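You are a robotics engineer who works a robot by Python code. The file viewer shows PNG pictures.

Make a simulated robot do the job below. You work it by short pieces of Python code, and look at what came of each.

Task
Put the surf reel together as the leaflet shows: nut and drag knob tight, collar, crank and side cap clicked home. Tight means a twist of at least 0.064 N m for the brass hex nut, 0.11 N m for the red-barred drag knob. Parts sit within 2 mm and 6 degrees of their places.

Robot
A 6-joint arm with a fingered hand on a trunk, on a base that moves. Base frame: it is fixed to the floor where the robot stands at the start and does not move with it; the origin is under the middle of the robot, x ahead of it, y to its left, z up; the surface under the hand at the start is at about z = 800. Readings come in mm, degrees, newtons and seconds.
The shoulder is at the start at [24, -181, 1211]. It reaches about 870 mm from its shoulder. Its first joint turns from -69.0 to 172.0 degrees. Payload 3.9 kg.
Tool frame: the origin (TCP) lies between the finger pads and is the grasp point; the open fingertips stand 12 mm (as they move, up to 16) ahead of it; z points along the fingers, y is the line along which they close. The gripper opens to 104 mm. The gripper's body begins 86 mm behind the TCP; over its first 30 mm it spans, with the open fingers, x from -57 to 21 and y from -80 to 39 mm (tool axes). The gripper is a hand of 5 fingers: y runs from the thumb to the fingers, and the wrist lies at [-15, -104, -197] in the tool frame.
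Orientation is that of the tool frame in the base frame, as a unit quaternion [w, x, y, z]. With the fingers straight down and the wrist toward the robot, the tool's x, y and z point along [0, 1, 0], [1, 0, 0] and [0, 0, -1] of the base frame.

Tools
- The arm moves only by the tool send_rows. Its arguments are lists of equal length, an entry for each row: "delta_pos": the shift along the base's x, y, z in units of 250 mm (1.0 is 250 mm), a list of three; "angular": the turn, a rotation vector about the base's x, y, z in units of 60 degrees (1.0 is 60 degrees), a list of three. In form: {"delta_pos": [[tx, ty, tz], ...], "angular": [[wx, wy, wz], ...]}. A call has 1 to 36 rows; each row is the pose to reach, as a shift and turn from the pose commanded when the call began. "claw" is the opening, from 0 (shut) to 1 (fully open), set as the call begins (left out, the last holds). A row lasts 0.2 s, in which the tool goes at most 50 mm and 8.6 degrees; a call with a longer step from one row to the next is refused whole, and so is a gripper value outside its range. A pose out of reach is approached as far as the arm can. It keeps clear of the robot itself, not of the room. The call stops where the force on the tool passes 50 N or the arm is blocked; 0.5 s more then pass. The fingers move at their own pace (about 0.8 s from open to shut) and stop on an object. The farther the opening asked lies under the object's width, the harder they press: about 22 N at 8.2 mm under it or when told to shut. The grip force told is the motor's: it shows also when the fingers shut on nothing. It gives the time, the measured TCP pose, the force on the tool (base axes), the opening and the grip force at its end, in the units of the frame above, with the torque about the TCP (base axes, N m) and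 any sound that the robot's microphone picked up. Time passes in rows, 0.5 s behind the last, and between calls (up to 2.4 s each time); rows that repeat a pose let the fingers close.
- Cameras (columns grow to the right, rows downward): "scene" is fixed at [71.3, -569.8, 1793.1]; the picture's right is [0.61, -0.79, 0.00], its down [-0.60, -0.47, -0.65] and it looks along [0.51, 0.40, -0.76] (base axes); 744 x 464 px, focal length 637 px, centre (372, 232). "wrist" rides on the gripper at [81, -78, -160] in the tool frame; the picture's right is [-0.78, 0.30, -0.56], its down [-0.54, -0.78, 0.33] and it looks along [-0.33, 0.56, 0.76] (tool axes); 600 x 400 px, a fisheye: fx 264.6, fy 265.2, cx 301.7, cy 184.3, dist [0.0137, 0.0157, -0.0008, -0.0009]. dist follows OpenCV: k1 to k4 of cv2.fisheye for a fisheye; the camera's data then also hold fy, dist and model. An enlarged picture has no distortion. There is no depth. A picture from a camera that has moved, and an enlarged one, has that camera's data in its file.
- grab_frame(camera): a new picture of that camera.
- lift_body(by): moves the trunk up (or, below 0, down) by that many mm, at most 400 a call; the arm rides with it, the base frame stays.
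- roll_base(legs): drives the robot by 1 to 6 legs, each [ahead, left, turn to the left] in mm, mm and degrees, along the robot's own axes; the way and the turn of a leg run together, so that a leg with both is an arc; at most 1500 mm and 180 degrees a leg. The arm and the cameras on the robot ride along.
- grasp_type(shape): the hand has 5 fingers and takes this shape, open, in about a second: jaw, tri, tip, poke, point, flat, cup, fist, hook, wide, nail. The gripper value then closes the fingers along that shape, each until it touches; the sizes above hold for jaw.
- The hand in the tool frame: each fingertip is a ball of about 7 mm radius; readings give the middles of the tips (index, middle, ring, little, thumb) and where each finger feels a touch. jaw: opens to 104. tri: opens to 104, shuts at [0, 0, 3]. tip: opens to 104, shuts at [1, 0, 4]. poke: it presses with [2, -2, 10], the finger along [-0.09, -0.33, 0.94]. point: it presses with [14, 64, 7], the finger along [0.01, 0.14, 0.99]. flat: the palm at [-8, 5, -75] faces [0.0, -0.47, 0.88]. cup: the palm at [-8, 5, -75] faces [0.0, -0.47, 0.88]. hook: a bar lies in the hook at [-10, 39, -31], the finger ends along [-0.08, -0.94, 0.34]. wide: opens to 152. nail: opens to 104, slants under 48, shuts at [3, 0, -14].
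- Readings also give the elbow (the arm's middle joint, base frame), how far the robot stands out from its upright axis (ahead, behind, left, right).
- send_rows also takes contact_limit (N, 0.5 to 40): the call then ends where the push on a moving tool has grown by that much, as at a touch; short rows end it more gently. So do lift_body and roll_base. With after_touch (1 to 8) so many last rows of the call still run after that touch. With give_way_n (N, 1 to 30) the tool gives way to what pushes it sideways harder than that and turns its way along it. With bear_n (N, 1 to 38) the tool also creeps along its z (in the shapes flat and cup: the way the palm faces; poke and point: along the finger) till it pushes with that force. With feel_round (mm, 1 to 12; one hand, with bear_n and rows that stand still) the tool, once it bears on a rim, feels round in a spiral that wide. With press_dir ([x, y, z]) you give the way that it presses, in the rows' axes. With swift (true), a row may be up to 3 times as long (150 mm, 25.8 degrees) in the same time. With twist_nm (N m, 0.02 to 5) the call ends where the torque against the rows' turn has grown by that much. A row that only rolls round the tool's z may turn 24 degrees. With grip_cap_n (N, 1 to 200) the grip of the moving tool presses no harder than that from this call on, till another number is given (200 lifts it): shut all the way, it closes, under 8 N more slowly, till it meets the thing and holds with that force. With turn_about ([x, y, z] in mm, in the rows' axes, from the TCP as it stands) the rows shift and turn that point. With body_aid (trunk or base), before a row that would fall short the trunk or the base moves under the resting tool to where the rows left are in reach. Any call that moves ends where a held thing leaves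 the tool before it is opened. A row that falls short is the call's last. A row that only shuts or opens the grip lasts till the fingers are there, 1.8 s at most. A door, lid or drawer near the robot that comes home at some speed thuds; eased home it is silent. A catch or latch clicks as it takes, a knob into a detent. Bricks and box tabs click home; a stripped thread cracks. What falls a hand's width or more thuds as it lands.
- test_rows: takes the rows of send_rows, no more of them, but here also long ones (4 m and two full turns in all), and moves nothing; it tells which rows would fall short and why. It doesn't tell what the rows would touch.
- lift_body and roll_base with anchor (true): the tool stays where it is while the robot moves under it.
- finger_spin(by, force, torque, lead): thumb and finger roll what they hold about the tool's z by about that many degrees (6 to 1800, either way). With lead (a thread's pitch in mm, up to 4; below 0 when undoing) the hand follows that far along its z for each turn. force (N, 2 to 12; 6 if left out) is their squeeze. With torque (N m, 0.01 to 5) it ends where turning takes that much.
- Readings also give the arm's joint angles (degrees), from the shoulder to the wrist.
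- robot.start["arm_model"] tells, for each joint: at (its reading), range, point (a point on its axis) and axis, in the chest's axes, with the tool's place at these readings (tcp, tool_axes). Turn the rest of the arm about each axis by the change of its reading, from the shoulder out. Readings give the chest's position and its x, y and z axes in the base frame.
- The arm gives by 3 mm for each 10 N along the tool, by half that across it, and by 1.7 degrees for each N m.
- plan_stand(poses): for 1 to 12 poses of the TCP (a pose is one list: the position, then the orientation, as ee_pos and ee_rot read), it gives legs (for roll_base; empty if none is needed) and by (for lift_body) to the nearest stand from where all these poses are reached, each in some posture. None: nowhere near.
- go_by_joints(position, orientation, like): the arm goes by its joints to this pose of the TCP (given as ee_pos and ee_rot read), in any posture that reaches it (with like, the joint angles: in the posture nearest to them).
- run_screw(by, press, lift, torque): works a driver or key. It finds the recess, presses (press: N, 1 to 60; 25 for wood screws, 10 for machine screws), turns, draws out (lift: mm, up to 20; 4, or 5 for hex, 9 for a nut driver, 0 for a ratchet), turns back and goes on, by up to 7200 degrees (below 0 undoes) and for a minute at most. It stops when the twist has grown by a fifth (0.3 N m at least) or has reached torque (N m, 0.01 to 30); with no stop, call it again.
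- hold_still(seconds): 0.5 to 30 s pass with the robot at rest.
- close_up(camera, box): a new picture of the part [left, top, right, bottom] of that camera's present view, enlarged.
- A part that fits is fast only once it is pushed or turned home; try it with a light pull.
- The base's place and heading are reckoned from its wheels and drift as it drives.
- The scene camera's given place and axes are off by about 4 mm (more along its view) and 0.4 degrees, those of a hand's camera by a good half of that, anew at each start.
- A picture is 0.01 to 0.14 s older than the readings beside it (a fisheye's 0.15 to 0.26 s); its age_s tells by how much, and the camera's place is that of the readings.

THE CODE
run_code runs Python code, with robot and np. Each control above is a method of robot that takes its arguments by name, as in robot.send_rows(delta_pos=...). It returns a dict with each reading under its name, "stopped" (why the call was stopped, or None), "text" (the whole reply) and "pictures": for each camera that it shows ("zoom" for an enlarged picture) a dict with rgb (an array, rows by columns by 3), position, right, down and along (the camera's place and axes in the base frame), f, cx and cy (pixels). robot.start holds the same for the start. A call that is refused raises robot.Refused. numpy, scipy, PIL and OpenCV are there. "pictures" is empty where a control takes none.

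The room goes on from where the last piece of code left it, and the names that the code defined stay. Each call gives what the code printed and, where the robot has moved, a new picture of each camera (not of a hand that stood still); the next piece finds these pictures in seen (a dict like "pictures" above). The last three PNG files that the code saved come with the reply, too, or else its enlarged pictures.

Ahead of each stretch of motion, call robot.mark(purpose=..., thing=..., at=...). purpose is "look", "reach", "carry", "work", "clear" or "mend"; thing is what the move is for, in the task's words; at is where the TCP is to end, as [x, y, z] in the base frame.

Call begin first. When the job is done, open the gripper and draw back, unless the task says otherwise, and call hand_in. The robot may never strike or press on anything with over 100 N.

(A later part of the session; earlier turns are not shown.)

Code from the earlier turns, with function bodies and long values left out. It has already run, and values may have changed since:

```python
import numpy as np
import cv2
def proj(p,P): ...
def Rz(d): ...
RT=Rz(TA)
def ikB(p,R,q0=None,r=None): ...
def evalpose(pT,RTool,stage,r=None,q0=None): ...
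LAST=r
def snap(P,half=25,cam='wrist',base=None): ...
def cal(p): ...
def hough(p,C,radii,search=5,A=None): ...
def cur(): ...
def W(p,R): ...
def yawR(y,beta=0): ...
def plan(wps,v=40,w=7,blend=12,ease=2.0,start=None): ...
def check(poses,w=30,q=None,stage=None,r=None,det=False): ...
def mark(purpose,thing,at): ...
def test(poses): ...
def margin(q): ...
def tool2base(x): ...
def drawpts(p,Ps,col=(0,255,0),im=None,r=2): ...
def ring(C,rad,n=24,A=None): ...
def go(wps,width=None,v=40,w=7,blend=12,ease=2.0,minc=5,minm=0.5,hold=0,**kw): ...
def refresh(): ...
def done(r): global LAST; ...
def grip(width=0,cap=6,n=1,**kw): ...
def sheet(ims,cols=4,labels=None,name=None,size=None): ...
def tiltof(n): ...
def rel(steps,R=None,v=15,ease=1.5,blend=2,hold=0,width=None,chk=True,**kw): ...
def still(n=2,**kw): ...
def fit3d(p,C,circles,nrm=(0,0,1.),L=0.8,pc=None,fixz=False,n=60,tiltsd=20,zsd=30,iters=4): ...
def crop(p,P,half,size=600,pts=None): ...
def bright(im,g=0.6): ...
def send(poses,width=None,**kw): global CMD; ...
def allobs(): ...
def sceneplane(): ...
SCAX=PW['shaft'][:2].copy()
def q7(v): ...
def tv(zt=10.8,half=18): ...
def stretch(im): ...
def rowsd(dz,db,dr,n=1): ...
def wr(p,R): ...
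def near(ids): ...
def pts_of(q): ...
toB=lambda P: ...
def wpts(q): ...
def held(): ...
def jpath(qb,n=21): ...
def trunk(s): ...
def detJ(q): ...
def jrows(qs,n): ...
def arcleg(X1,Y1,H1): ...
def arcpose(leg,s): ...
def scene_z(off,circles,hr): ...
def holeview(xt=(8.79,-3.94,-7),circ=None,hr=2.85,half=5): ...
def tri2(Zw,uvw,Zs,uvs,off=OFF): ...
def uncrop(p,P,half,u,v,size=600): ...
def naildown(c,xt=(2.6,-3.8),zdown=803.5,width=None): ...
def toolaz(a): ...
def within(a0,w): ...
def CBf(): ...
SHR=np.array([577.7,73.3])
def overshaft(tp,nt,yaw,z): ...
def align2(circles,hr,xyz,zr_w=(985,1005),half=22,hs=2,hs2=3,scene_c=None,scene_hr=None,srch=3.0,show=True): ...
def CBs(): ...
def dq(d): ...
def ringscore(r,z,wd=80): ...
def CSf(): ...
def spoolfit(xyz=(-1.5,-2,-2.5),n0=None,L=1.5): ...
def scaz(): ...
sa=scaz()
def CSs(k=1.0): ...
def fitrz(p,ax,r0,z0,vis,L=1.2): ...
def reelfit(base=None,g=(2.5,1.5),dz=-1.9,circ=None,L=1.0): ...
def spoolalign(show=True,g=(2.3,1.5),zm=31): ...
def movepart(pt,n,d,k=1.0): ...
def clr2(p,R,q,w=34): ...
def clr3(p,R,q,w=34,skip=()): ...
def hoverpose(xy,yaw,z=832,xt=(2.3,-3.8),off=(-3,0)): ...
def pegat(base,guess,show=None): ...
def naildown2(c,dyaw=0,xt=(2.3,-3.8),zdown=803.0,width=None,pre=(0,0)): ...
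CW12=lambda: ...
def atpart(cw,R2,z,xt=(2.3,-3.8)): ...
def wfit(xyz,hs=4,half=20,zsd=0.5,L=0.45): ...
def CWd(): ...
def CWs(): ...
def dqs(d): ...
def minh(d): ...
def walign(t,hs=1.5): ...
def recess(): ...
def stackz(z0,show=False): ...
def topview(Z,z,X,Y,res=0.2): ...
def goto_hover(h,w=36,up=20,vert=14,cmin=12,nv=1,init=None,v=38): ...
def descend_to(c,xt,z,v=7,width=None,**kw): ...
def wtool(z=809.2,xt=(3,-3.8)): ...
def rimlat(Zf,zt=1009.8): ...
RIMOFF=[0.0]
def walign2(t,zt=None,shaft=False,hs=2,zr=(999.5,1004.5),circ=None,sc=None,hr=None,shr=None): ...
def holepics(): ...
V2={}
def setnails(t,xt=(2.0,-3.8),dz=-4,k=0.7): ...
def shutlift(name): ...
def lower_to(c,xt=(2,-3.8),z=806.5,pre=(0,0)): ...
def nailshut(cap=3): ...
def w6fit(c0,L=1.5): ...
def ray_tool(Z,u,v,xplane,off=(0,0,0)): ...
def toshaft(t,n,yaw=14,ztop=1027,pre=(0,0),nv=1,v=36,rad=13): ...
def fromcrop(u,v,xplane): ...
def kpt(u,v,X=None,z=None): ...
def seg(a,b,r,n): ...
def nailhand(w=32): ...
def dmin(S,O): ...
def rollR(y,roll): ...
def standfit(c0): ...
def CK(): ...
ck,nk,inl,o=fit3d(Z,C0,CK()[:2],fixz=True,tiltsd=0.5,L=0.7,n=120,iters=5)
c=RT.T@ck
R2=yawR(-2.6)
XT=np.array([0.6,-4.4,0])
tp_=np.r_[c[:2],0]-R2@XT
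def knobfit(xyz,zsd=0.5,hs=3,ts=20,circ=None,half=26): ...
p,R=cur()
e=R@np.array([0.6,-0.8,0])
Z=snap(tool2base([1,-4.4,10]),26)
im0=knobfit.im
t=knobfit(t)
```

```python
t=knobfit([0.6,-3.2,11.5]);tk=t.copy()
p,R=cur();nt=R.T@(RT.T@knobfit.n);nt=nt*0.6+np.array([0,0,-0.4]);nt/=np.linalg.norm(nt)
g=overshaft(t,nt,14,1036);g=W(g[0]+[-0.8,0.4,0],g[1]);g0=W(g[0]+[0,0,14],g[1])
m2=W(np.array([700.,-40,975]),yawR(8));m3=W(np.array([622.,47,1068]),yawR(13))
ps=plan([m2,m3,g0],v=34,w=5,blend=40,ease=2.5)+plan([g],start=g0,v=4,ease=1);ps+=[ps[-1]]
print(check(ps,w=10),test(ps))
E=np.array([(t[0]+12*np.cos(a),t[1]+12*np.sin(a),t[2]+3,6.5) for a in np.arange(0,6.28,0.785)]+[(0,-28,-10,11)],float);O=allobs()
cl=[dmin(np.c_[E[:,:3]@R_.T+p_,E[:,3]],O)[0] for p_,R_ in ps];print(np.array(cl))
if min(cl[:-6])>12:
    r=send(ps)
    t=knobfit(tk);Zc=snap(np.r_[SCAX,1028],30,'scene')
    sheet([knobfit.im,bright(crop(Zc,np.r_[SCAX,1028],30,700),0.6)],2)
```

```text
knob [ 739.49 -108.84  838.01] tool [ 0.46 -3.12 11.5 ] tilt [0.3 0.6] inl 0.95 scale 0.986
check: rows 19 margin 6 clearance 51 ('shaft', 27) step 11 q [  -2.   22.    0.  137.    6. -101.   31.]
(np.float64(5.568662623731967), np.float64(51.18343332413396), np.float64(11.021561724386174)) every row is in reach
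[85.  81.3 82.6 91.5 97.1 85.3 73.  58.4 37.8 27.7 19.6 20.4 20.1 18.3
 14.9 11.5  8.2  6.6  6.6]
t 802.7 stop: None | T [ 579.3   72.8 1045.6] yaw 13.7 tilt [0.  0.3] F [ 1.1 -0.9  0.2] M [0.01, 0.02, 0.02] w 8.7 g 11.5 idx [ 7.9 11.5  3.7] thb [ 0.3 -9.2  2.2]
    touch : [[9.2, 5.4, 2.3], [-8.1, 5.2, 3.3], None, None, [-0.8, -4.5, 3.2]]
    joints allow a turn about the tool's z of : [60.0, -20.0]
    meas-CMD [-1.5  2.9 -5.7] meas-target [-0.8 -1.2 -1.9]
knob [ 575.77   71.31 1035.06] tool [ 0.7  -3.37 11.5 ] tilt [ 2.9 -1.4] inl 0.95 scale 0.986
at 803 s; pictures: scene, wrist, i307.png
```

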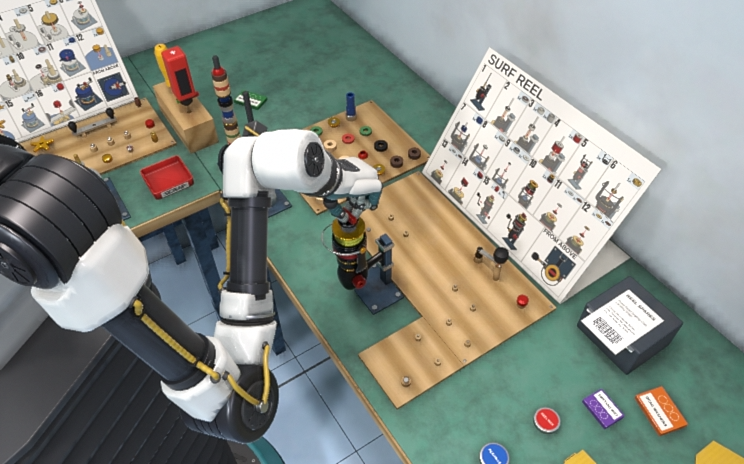

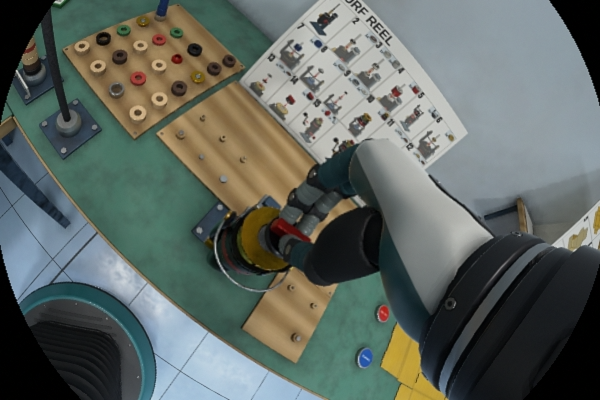

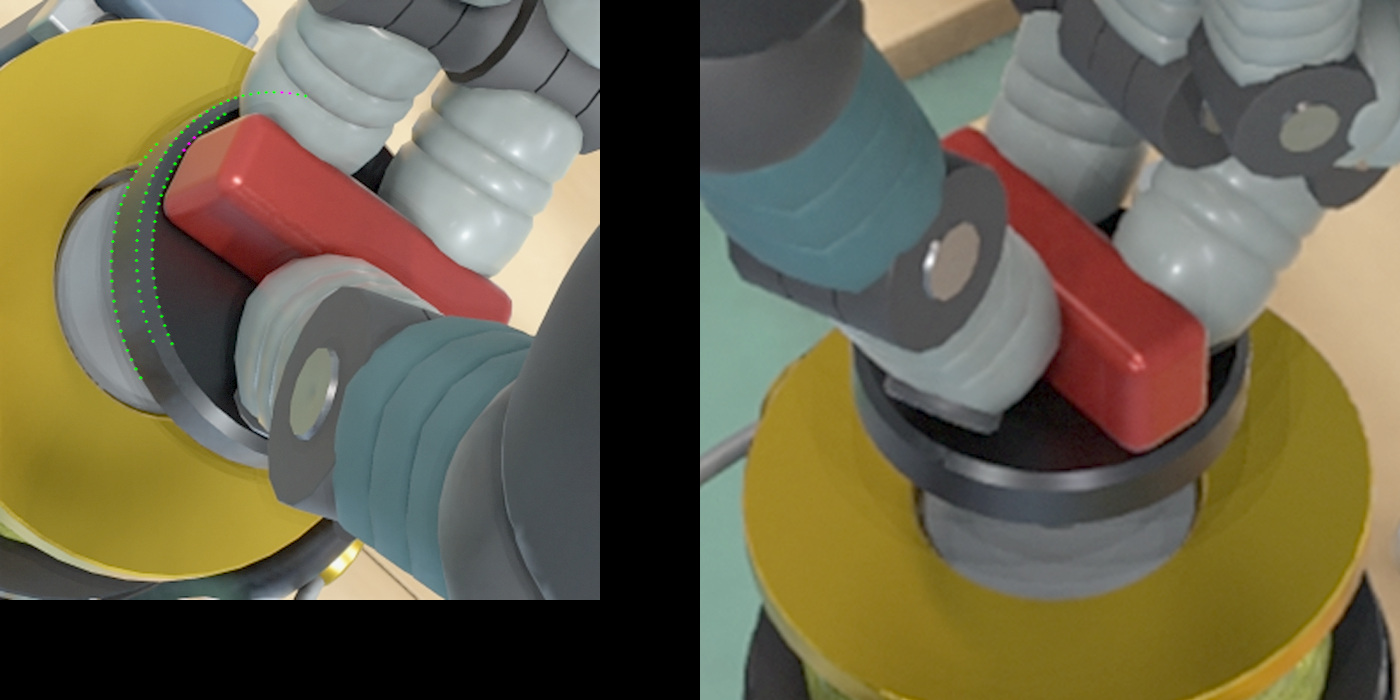

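```python
def CKw(): return [(16.8,-1,within(toolaz(-12),55)),(15.8,0,within(toolaz(-22),45)),(16.8,-5.5,within(toolaz(-22),58))]
def CKs(): return [(15.8,0,within(sa-25,60)),(16.8,-5.5,within(sa,80)),(16.8,-1,within(sa+70,25)),(16.8,-1,within(sa-75,12))]
def kalign(t,n0=(0,0,1.),ts=3,depth=9.5):
    base=refresh();p,R=cur();C=tool2base(t);Zf=snap(C-[0,0,12],32,base=base);Zc=snap(np.r_[SCAX,C[2]-8],30,'scene')
    cw,nw,inl,o1=fit3d(Zf,C,CKw(),nrm=RT@np.array(n0),zsd=0.5,L=0.7,n=150,iters=6,tiltsd=ts);sw=fit3d.scale
    tt=R.T@(RT.T@cw-p);cam=toolaz(-45)
    best=None
    for dx in (-1.5,0,1.5):
      for dy in (-1.5,0,1.5):
        cr,_,inlr,o2=fit3d(Zf,RT@np.r_[SHR+[0.5+dx,0.7+dy],1009.8],[(27.2,0,within(cam+55,35)),(27.2,0,within(cam-75,22)),(12.6,0,within(cam,45))],fixz=True,tiltsd=0.5,L=0.8,n=120)
        if best is None or inlr>best[1]: best=(cr,inlr,o2)
    cr,inlr,o2=best
    d=cr-np.array(cal(Zf)['position']);d[2]=0;d/=np.linalg.norm(d);n1=np.array([-d[1],d[0],0]);P,n2=sceneplane();best=None
    for dl in (-2,0,2):
      for dz in (-1.5,0,1.5):
        cs,ns,inl2,o3=fit3d(Zc,np.r_[P[:2]+(cw-cr)[:2],cw[2]]+dl*n2+np.array([n2[1],-n2[0],0])*dz,CKs(),nw,fixz=True,tiltsd=ts,L=0.7,n=120,iters=5)
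        if best is None or inl2>best[2]: best=(cs,ns,inl2,o3,fit3d.scale)
    cs,ns,inl2,o3,ss=best;nn=(nw+ns)/2
    dw=n1@(cw-depth*nn-cr)-RIMOFF[0];ds=n2@(cs-depth*nn-P);off=RT.T@np.r_[np.linalg.solve(np.array([n1[:2],n2[:2]]),[dw,ds]),0]
    top=RT@off+depth*nn;c0=np.array(cal(Zc)['position']);d=cs-c0;s=((P[:2]+top[:2]-c0[:2])@d[:2])/(d[:2]@d[:2]);zs=(c0+s*d)[2]
    print('tool',tt.round(2),'tilt w',tiltof(nw),'s',tiltof(ns),'inl %.2f %.2f %.2f scale %.3f %.3f'%(inl,inlr,inl2,sw,ss));print('  wrist lat %.2f scene lat %.2f'%(dw,ds),'hole minus shaft',off.round(2),'disc top z by scene %.1f wrist %.1f'%(zs,cw[2]))
    m=(o2!=Zf['rgb']).any(2);o1[m]=o2[m];sheet([bright(o1,0.6),bright(cv2.resize(o3,None,fx=1.5,fy=1.5,interpolation=cv2.INTER_CUBIC),0.6)],2)
    kalign.t=tt;kalign.n=RT.T@nn;kalign.z=zs;kalign.c=RT.T@cw;return off
off=kalign(t);print(minh(-off))
```

```text
tool [ 0.74 -3.35 11.5 ] tilt w [ 2.7 -1.3] s [ 2.7 -1.1] inl 0.94 0.94 0.92 scale 0.995 1.006
  wrist lat -2.56 scene lat 0.09 hole minus shaft [-1.3 -2.2  0. ] disc top z by scene 1033.1 wrist 1035.1
(np.float64(5.247577151985749), array([-5.2, 10. ,  4.7,  5.9, -0.8, 14.4]))
at 803 s; pictures: i308.png
```

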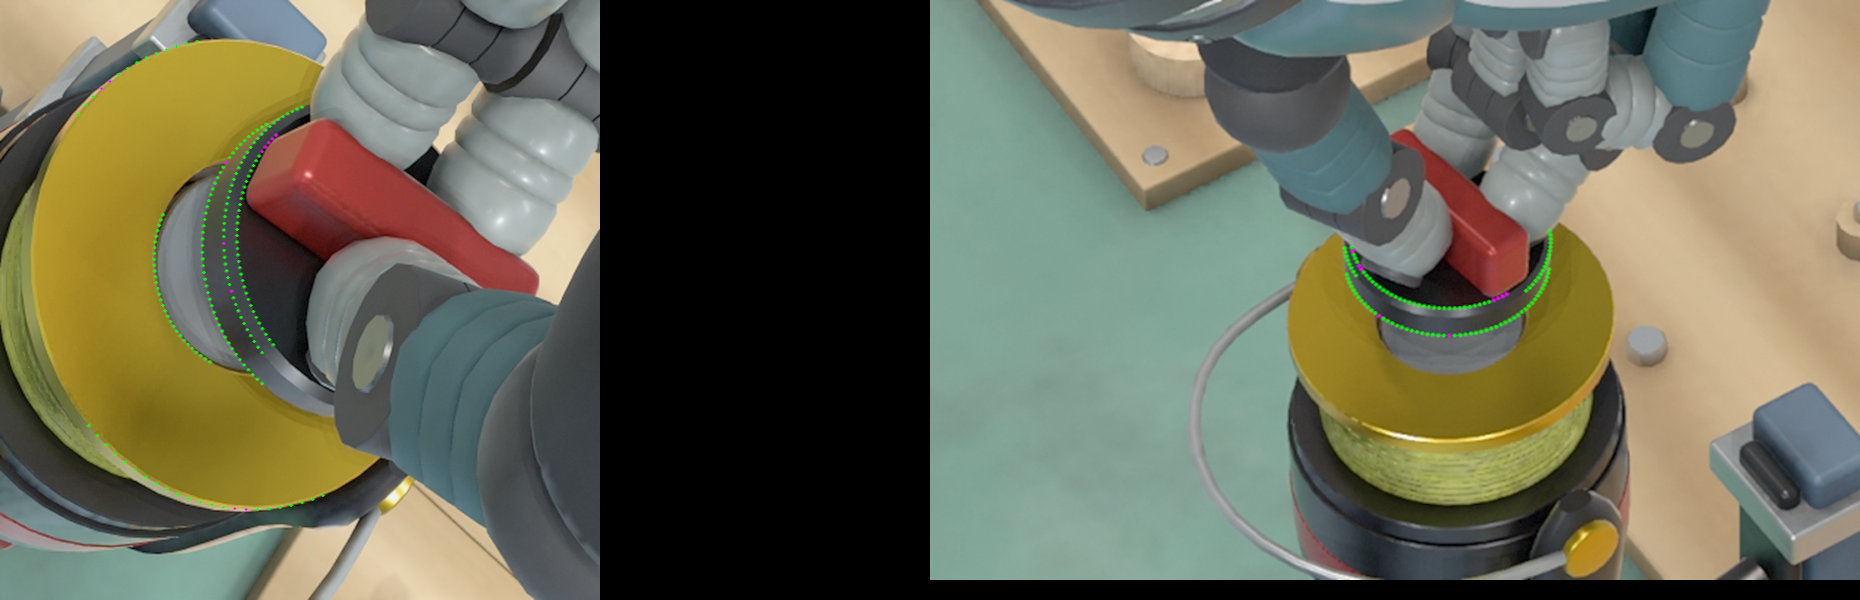

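```python
hole=kalign.c-9.5*kalign.n
w1=movepart(hole,kalign.n,[1.0,1.7,3.5],k=0.9);w2=movepart(hole,kalign.n,[1.0,1.7,-1.5],k=0.9)
r=go([w1,w2],v=2.5,w=1.5,blend=0.5,ease=0.5,hold=1,minc=0)
off=kalign(kalign.t);print(minh(-off))
```

```text
check: rows 6 margin 7 clearance 49 ('shaft', 27) step 3 q [ -3.  18.   0. 137.   0. -99.  28.]
t 804.0 stop: None | T [ 580.    72.  1044.5] yaw 13.6 tilt [ 2.6 -0.9] F [ 0.1 -0.5 -0.1] M [0.02, 0.0, 0.02] w 8.8 g 12.1 idx [ 7.9 11.5  3.7] thb [ 0.3 -9.2  2.2]
    touch : [[8.6, 5.7, 2.2], [-8.8, 4.7, 2.4], None, None, [-0.5, -4.0, 3.3]]
    joints allow a turn about the tool's z of : [70.0, -30.0]
    meas-CMD [-0.9  0.1 -5.4] meas-target [ 0.6 -1.4 -0.7]
tool [ 0.36 -3.38 11.51] tilt w [-0.4  0.7] s [-0.2  0.8] inl 0.95 0.91 0.92 scale 0.997 1.006
  wrist lat -1.18 scene lat -0.25 hole minus shaft [-0.35 -1.16  0.  ] disc top z by scene 1032.4 wrist 1033.9
(np.float64(2.226183410921277), array([-2.2,  8.1,  1.9,  4.8, -0.3, 31.8]))
at 804 s; pictures: scene, wrist, i309.png
```

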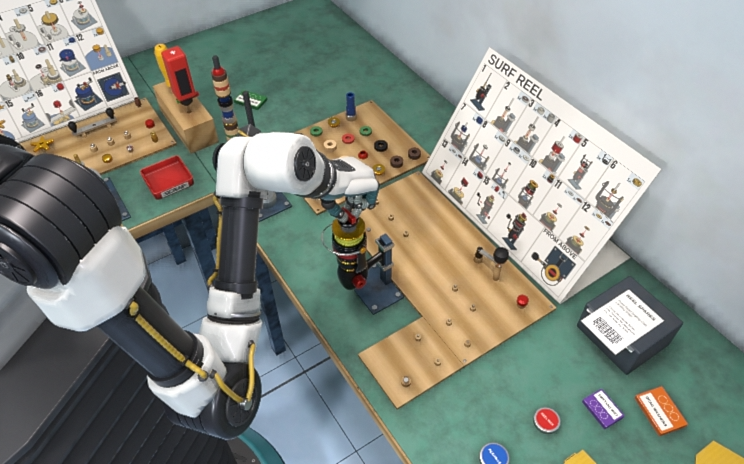

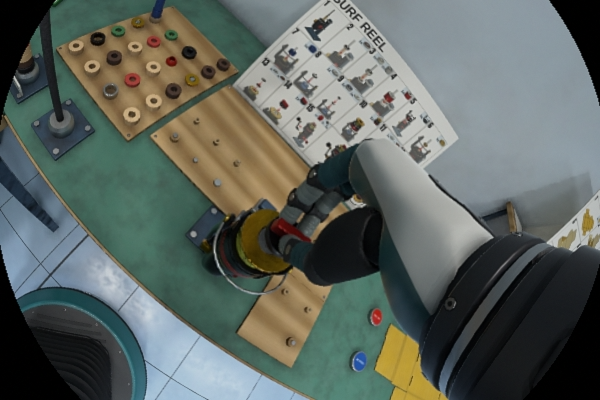

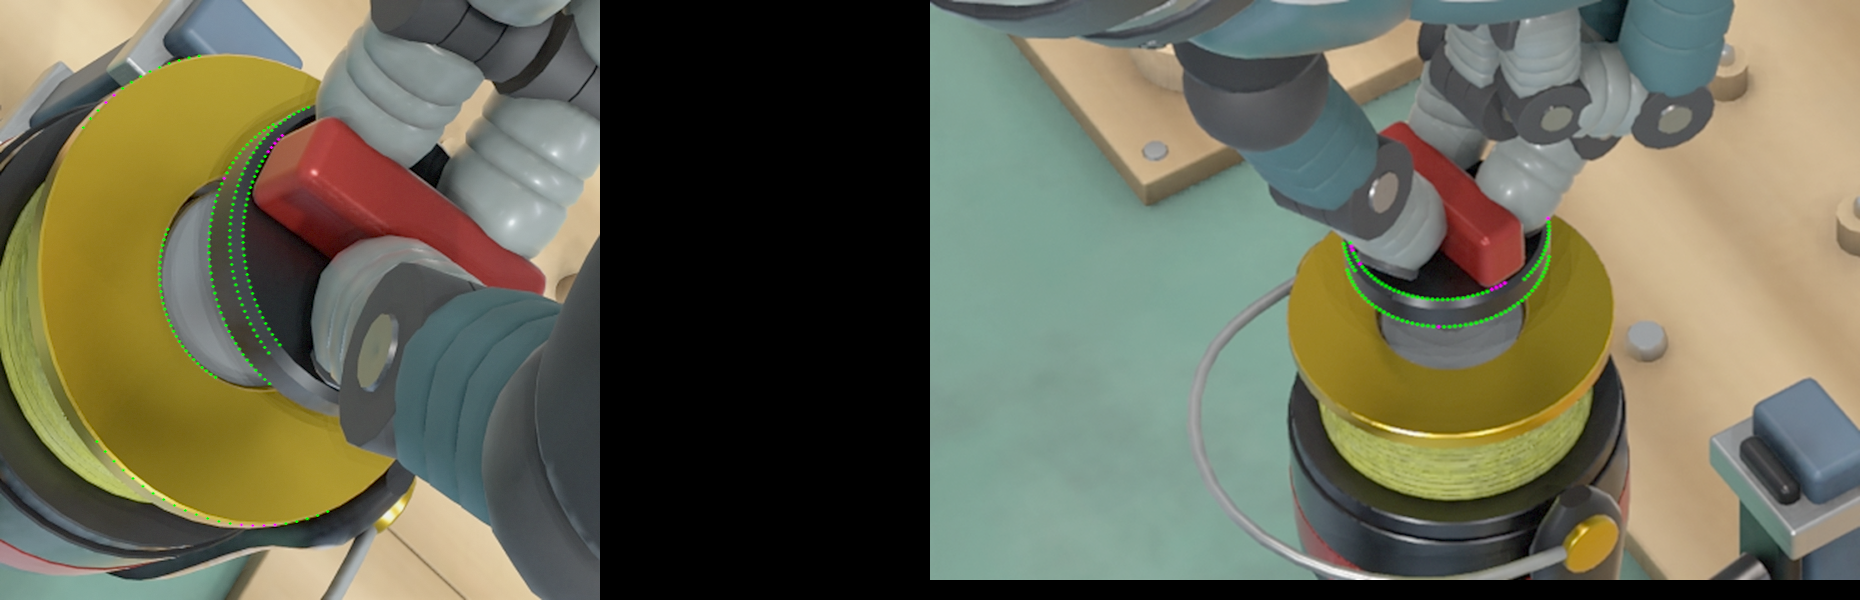

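```python
r=rel([[0.1,0.8,-2.8],[0.0,0.7,-15]],v=1.3,ease=0.3,blend=0.3,contact_limit=3)
off=kalign(kalign.t);print(minh(-off))
```

```text
t 806.2 stop: stopped in row 9: the force on the tool changed by as much as was asked; the commanded pose now lies on the row's line, as far along as the tool got | T [ 580.2   73.9 1036.2] yaw 13.7 tilt [ 2.5 -0.9] F [ 1.6 -1.9  1.2] M [0.02, 0.06, -0.01] w 9.1 g 12.4 idx [ 7.9 11.5  3.7] thb [ 0.3 -9.2  2.2]
    touch : [[8.9, 6.8, 2.8], [-7.9, 5.3, 2.4], None, None, [0.4, -5.3, 4.3]]
    joints allow a turn about the tool's z of : [70.0, -40.0]
    stopped in row 9 : the force on the tool changed by as much as was asked; the commanded pose now lies on the row's line, as far along as the tool got
tool [ 0.38 -3.42 11.51] tilt w [-0.1 -0.1] s [0.  0.6] inl 0.93 0.79 0.92 scale 0.997 1.004
  wrist lat -0.07 scene lat -0.09 hole minus shaft [ 0.05 -0.11  0.  ] disc top z by scene 1023.0 wrist 1024.6
(np.float64(0.16089988273455805), array([-0.2,  1.1,  0. ,  0.7, -0.1,  5.8]))
at 806 s; pictures: scene, wrist, i310.png
```

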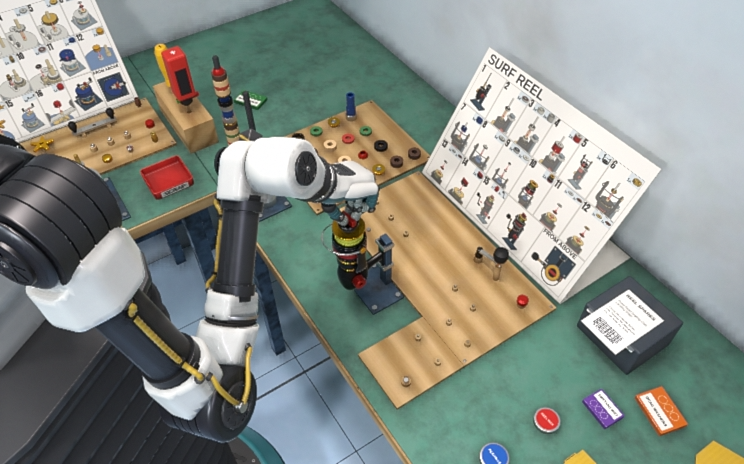

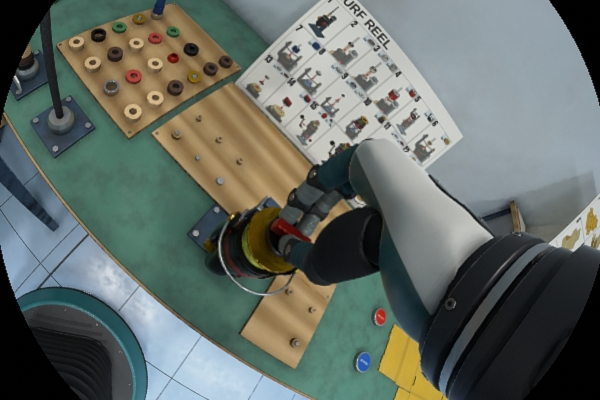

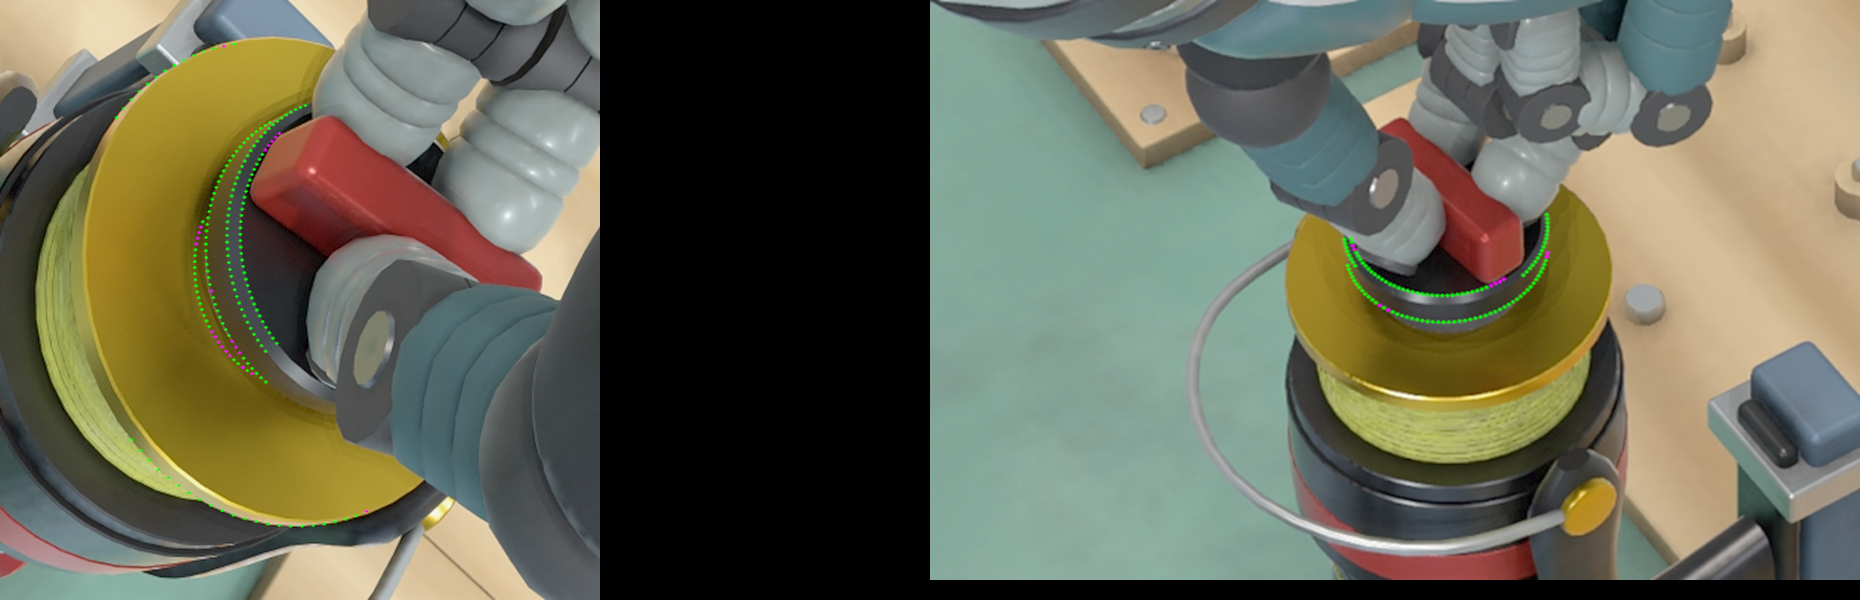

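```python
p,R=cur();mark('work','drag knob',p)
r=still(4,bear_n=3);off=kalign(kalign.t);z_a=kalign.z
def turnrows(deg,step=6,tool=(0,1.0,11.5)):
    p,R=cur();n=int(np.ceil(abs(deg)/step));a=np.linspace(0,deg,n+1)[1:]
    return dict(delta_pos=[[0,0,0]]*n,angular=[[0,0,-x/60] for x in a]),(RT@R@np.array(tool)).tolist()
kw,ta=turnrows(54)
print(robot.test_rows(**kw)['text'][:300])
p,R=cur()
for y in (0,-20,-40):
    R_=Rz(y-13.7)@R;m,c_,q,cc=evalpose(p,R_,13);print(y,round(m),q.round(),[(k,round(v[0]),int(v[1])) for k,v in clr3(p,R_,q,skip=('spool','shaft'))[:2]])
```

```text
t 807.2 stop: None | T [ 580.2   74.1 1036.2] yaw 13.6 tilt [ 2.6 -0.8] F [ 1.7 -3.2  2.4] M [0.03, 0.08, -0.02] w 9.0 g 11.8 idx [ 7.9 11.5  3.7] thb [ 0.3 -9.2  2.2]
    mean force : [0.6, -3.13, 2.52]
    touch : [[8.5, 6.9, 3.3], [-8.8, 5.0, 2.9], None, None, [1.1, -6.7, 6.6]]
    joints allow a turn about the tool's z of : [70.0, -40.0]
tool [ 0.23 -3.38 11.51] tilt w [-0.2 -0.1] s [0.  0.6] inl 0.95 0.81 0.92 scale 0.997 1.005
  wrist lat -2.14 scene lat -0.09 hole minus shaft [-0.94 -1.92  0.  ] disc top z by scene 1025.3 wrist 1024.5
every row is in reach
fingertips at the last pose, as now bent (base frame): [[586.0, -124.0, 1031.0], [570.0, -131.0, 1032.0], [550.0, -125.0, 1099.0], [538.0, -129.0, 1105.0], [569.0, -111.0, 1032.0]]
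0 5 [   1.    6.    0.  132.  -17. -100.   28.] [('rotor', 69, 21), ('body', 117, 21)]
-20 3 [   6.   -3.    0.  125.  -35. -103.   37.] [('rotor', 66, 21), ('body', 117, 21)]
-40 3 [  11.   -6.    0.  117.  -47. -109.   51.] [('rotor', 64, 21), ('body', 117, 21)]
at 807 s; pictures: scene, wrist, i311.png
```

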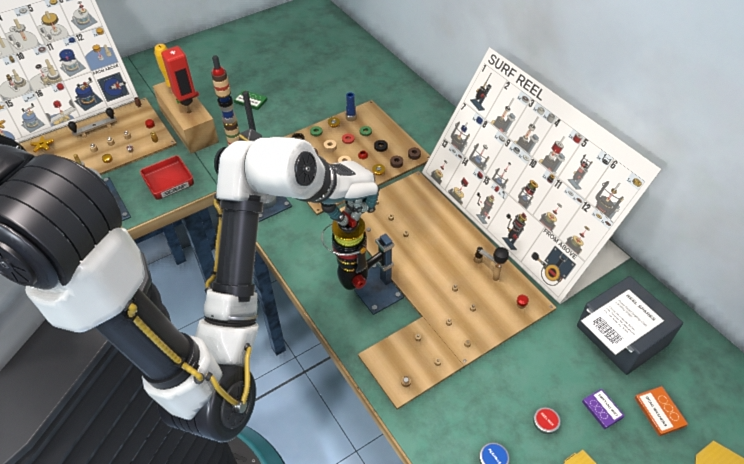

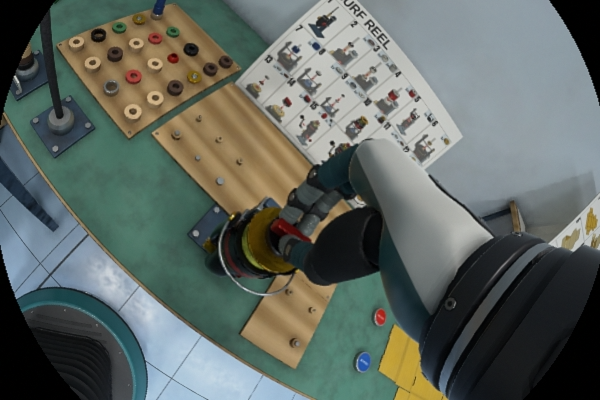

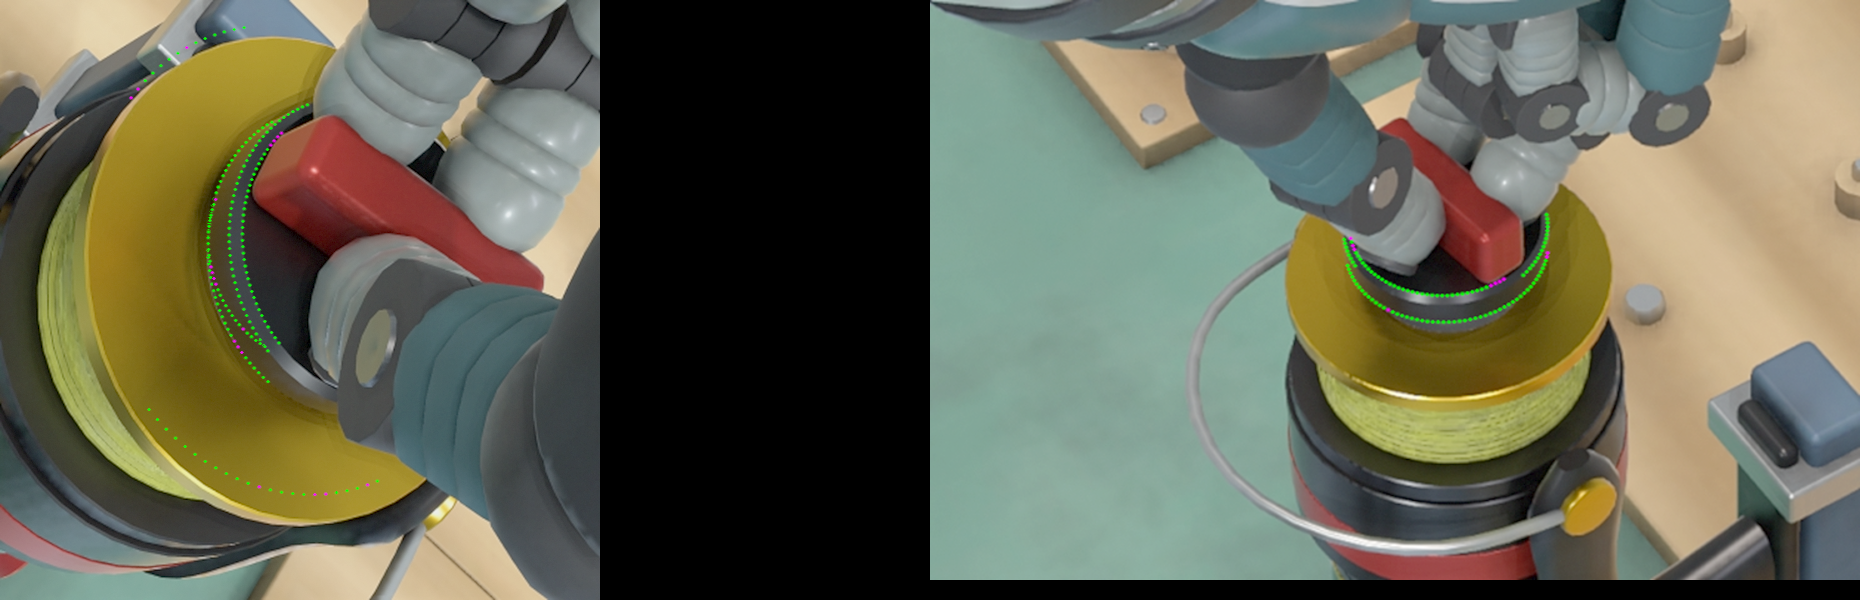

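```python
def knobz(z0,show=True):
    Zc=snap(np.r_[SCAX,z0-3],26,'scene');P,n2=sceneplane();best=None
    for dz in (-1.5,-0.5,0.5):
        cs,ns,inl,o=fit3d(Zc,np.r_[P[:2],z0+dz],CKs(),fixz=True,tiltsd=1,L=0.6,n=120,iters=5)
        if best is None or inl>best[2]: best=(cs,ns,inl,o)
    cs,ns,inl,o=best;c0=np.array(cal(Zc)['position']);d=cs-c0;s=((P[:2]-c0[:2])@d[:2])/(d[:2]@d[:2]);zs=(c0+s*d)[2]
    print('knob disc top %.2f lat %.2f tilt %s inl %.2f'%(zs,n2@(cs-P),tiltof(ns),inl));knobz.Z=Zc
    if show: sheet([bright(crop(Zc,np.r_[P[:2],z0-2],28,600,ring(cs,15.8,30)),0.6)],1)
    return zs
z_a=knobz(1023,show=False)
kw,ta=turnrows(54);n=len(kw['angular']);kw['delta_pos']=[(RT@np.array([0,-0.5,0])/250).tolist()]*n
done(robot.send_rows(**kw,turn_about=ta,bear_n=3.5,twist_nm=0.09))
z_b=knobz(1023)
```

```text
knob disc top 1023.02 lat -0.08 tilt [-0.   0.3] inl 0.94
t 809.5 stop: None | T [ 581.2   74.4 1035.6] yaw -40.2 tilt [ 0.8 -2.6] F [ 0.7 -3.   2.5] M [0.01, 0.0, 0.01] w 8.5 g 12.1 idx [ 7.9 11.5  3.7] thb [-0.8 -9.4  2.3]
    touch : [[8.0, 5.8, 3.4], [-8.5, 4.8, 2.8], None, None, [0.4, -5.0, 4.3]]
    joints allow a turn about the tool's z of : [10.0, -170.0]
knob disc top 1023.03 lat -0.09 tilt [-0.3 -0.1] inl 0.95
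at 810 s; pictures: scene, wrist, i312.png
```

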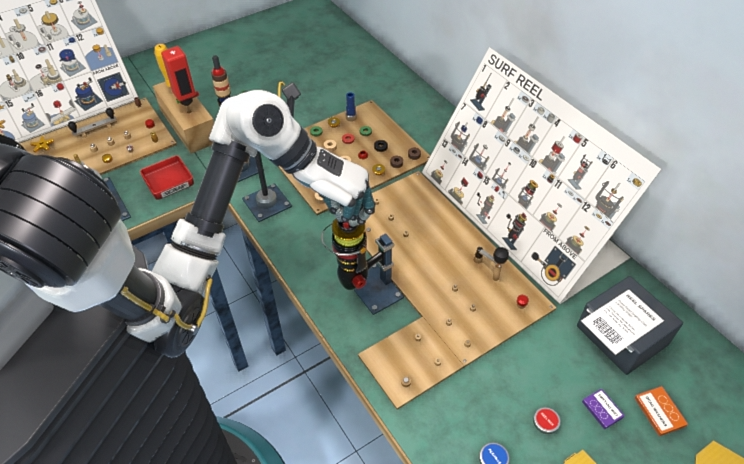

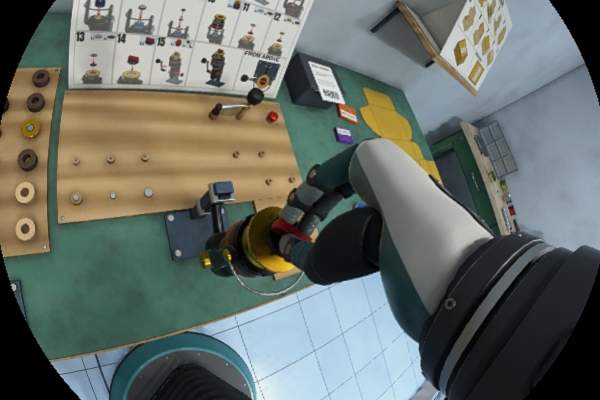

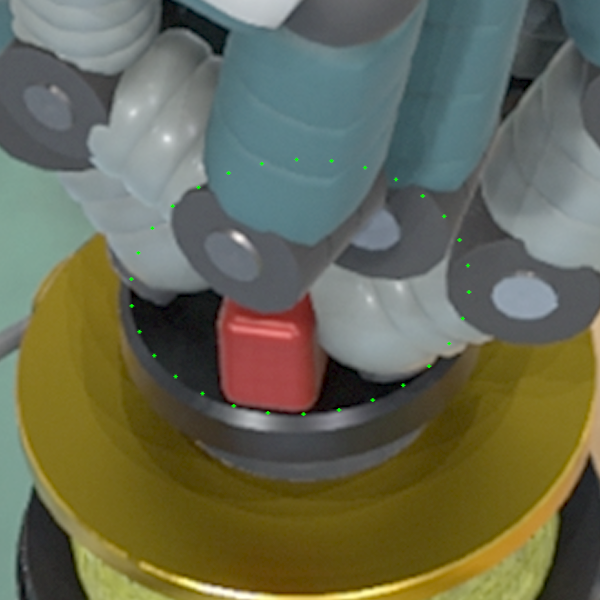

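```python
base=refresh();V2['gold1']=snap(RT@np.array([578,105,888]),30,base=base);V2['base9']=base;V2['last9']=dict(LAST)
p,R=cur();q=np.array(LAST['joint angles'],float)
ctr=p+R@np.array([0,1.0,11.5])
for a in range(0,181,12):
    R_=yawR(-40+a)if a else R;p_=ctr-R_@np.array([0,1.0,11.5])+[0,0,1];q2,e=ikB(RT@p_,RT@R_,q)
    print(-40+a,round(e,1),round(margin(q2)),q2.round(),[(k,round(v[0]),int(v[1])) for k,v in clr3(p_,R_,q2,skip=('spool','shaft'))[:1]]);q=q2
sheet([bright(V2['gold1']['rgb'],0.6)],1)
```

```text
-40 0.0 3 [  11.   -6.    0.  117.  -47. -110.   51.] [('rotor', 65, 21)]
-28 0.0 7 [   9.   -2.    0.  123.  -36. -108.   44.] [('rotor', 65, 21)]
-16 0.0 7 [   6.    2.    0.  127.  -27. -106.   37.] [('rotor', 67, 21)]
-4 0.0 7 [   3.    7.    0.  131.  -16. -104.   32.] [('rotor', 69, 21)]
8 0.0 9 [  -1.   16.    0.  135.   -2. -101.   31.] [('rotor', 71, 21)]
20 0.0 7 [ -6.  28.   0. 137.  13. -95.  32.] [('rotor', 70, 27)]
32 0.0 6 [-12.  44.   0. 138.  27. -82.  34.] [('rotor', 67, 27)]
44 0.0 7 [-20.  65.   0. 137.  37. -62.  37.] [('rotor', 65, 27)]
56 22.6 9 [-24.  77.   0. 135.  50. -48.  28.] [('rotor', 63, 27)]
68 22.2 12 [-30.  94.   0. 132.  62. -29.  17.] [('rotor', 61, 27)]
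80 2.0 16 [-20.  84.   0. 128.  79. -41. -10.] [('rotor', 61, 27)]
92 0.0 20 [ -8.  72.   0. 124.  88. -60. -30.] [('rotor', 61, 27)]
104 0.0 25 [  0.  63.   0. 119.  91. -76. -43.] [('rotor', 62, 27)]
116 0.0 25 [  7.  56.   0. 114.  92. -90. -54.] [('rotor', 63, 21)]
128 0.0 12 [  13.   49.    0.  110.   92. -103.  -64.] [('rotor', 63, 21)]
140 0.0 0 [  19.   43.    0.  106.   90. -115.  -72.] [('rotor', 64, 21)]
at 810 s; pictures: i313.png
```

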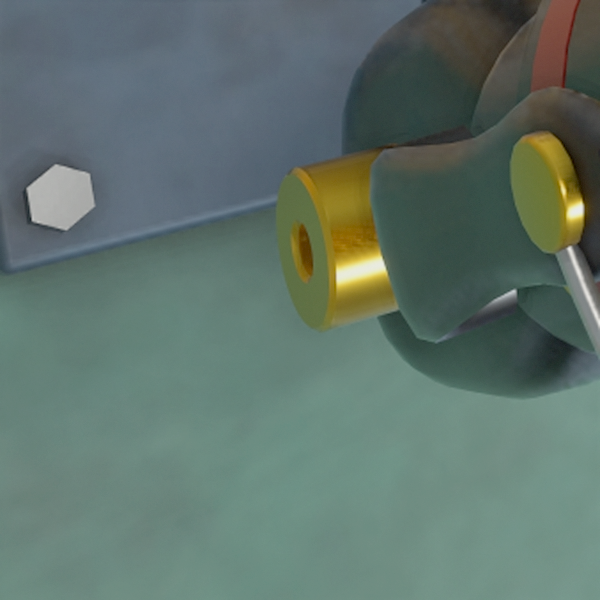

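```python
refresh();p,R=cur();AXK=p+R@np.array([0,1.0,11.5])+[0,-0.4,0];print(AXK)
TH=np.array([0.7,-58.1,1.9])
def thumbpose(phi,rho,zc,yaw=5):
    R_=yawR(yaw);return W(np.r_[AXK[:2]+rho*np.array([np.cos(np.radians(phi)),np.sin(np.radians(phi))]),zc]-R_@TH,R_)
ZC=AXK[2]+9.6
wps=[thumbpose(140,45,ZC+2,-25),thumbpose(140,26,ZC+1,5),thumbpose(140,19,ZC,5)]
ps=[(p,R)]*2+[(p+[0,0,1.5],R)]+plan(wps,v=14,w=7,blend=6,ease=1.5,start=(p+[0,0,1.5],R));ps+=[ps[-1]]
print(check(ps,w=104),test(ps))
for ph in range(0,360,90):
    w_=thumbpose(ph,15.3,ZC);m,c_,q,cc=evalpose(w_[0],w_[1],13);print(ph,round(m),q.round())
mark('reach','drag knob',wps[-1][0])
r=send(ps,104,grip_cap_n=200)
print(LAST['fingertips'])
Zw=snap(tool2base([1,-55,8]),30);knobz(1023,show=False)
sheet([bright(Zw['rgb'],0.6),bright(crop(knobz.Z,np.r_[SCAX,1024],28,600),0.6)],2)
```

```text
[ 581.35402274   73.79262352 1025.0817564 ]
check: rows 13 margin 3 clearance 44 ('shaft', 21) step 7 q [   7.   14.    0.  125.   -4. -100.   30.]
(np.float64(3.4457156154195108), np.float64(44.045166064678305), np.float64(6.501269468141103)) every row is in reach
0 18 [  8.  21.   0. 121.   2. -97.  34.]
90 16 [  9.  15.   0. 122.  -4. -99.  30.]
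180 15 [   5.   18.    0.  126.   -1. -100.   33.]
270 18 [  4.  25.   0. 125.   5. -97.  37.]
t 813.7 stop: None | T [ 625.6   91.2 1032.5] yaw 5.1 tilt [-0.1  0.1] F [-0.8  0.7  0.1] M [-0.01, 0.02, 0.0] w 101.6 g 0.0 idx [ 8.4 58.7  3. ] thb [  0.6 -58.6   1.6]
    joints allow a turn about the tool's z of : [60.0, -120.0]
    meas-CMD [ 1.   2.3 -3.8] meas-target [ 0.8  0.9 -4.1]
[[8.4, 58.7, 3.0], [-9.4, 59.5, 4.3], [-24.8, -7.0, -56.6], [-37.3, -8.6, -62.1], [0.6, -58.6, 1.6]]
knob disc top 1022.94 lat -0.10 tilt [-0. -0.] inl 0.99
at 814 s; pictures: scene, wrist, i314.png
```

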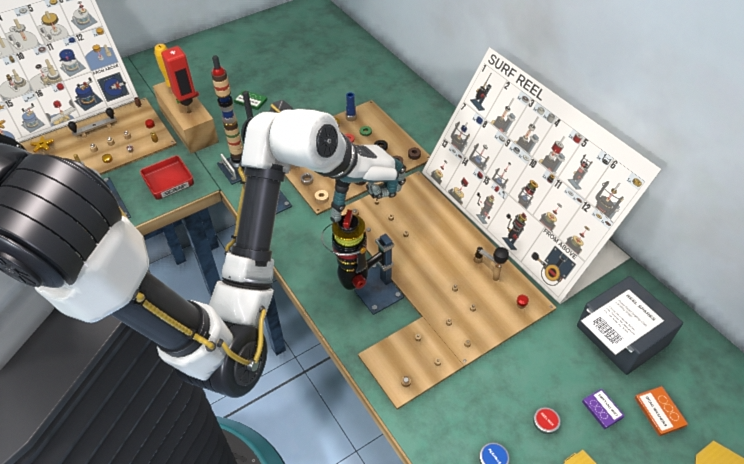

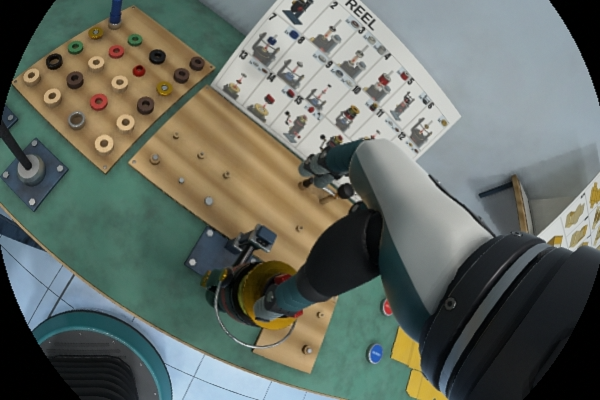

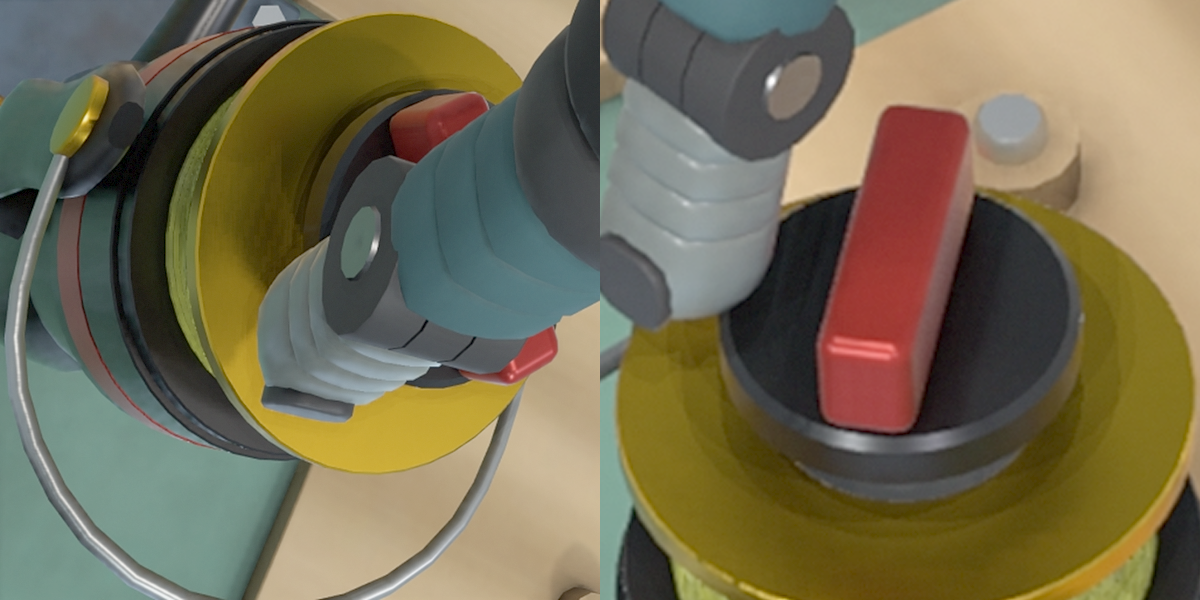

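```python
def thumbrel(show=True):
    base=refresh();p,R=cur();Zw=snap(RT@np.r_[SHR,1012],34,base=base);cam=toolaz(-45);cp=RT.T@np.array(cal(Zw)['position']);ca=np.degrees(np.arctan2(cp[1]-SHR[1],cp[0]-SHR[0]))
    C0=hough(cal(Zw),RT@np.r_[SHR,1010.5],[27.2],6)
    c_,n_,inl,o=fit3d(Zw,C0,[(27.2,0,within(ca,125))],fixz=True,tiltsd=0.5,L=0.8,n=150,iters=5);sc=fit3d.scale
    c_=RT.T@c_;c2=cp+(c_-cp)/sc
    th=p+R@(np.array(LAST['fingertips'][4])+[0.4,-4.4,0])
    print('flange',c_.round(1),'scale %.3f inl %.2f'%(sc,inl),'by scale',c2.round(1),'thumb',th.round(1))
    Zc=snap(np.r_[SCAX,1024],30,'scene');P,n2=sceneplane()
    for nm,cc in (('z fixed',c_),('by scale',c2)):
        d=th-cc;print(nm,'rho %.1f phi %.0f above flange %.1f'%(np.hypot(*d[:2]),np.degrees(np.arctan2(d[1],d[0])),d[2]))
    d=th-c2;pt=np.r_[P[:2],1009.8]+RT@d;uv=proj(cal(Zc),pt)[0]
    pc=cal(Zc);rr=np.array([pt+7*(np.cos(a)*np.array(pc['right'])+np.sin(a)*np.array(pc['down'])) for a in np.arange(0,6.28,0.2)])
    pw=cal(Zw);rw=np.array([RT@th+7*(np.cos(a)*np.array(pw['right'])+np.sin(a)*np.array(pw['down'])) for a in np.arange(0,6.28,0.2)])
    m=drawpts(Zw,rw,r=1);k_=(m!=Zw['rgb']).any(2);o[k_]=m[k_]
    if show: sheet([bright(o,0.6),bright(crop(Zc,np.r_[SCAX,1026],32,600,rr),0.6)],2)
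    return d
d=thumbrel()
```

```text
flange [ 580.3   72.2 1010.5] scale 0.997 inl 0.98 by scale [ 580.5   71.9 1010. ] thumb [ 562.1   86.4 1033.5]
z fixed rho 23.1 phi 142 above flange 23.0
by scale rho 23.4 phi 142 above flange 23.6
at 814 s; pictures: i315.png
```

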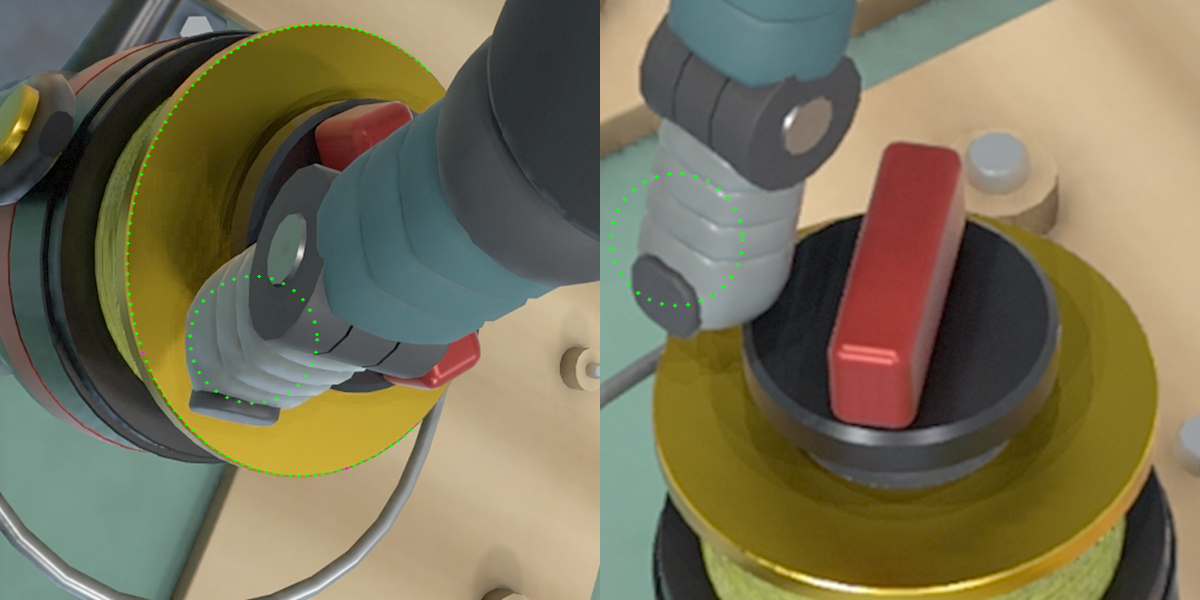

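```python
d=thumbrel()
print(cur())
```

```text
flange [ 580.3   72.2 1010.5] scale 0.997 inl 0.98 by scale [ 580.5   71.9 1010. ] thumb [ 562.1   86.4 1033.5]
z fixed rho 23.1 phi 142 above flange 23.0
by scale rho 23.4 phi 142 above flange 23.5
(array([ 624.91427982,   90.9698728 , 1035.00138474]), array([[-8.85449040e-02,  9.96070304e-01, -1.93628317e-03],
       [ 9.96071723e-01,  8.85465704e-02,  7.92355819e-04],
       [ 9.60693336e-04, -1.85851784e-03, -9.99997811e-01]]))
at 814 s; pictures: i316.png
```

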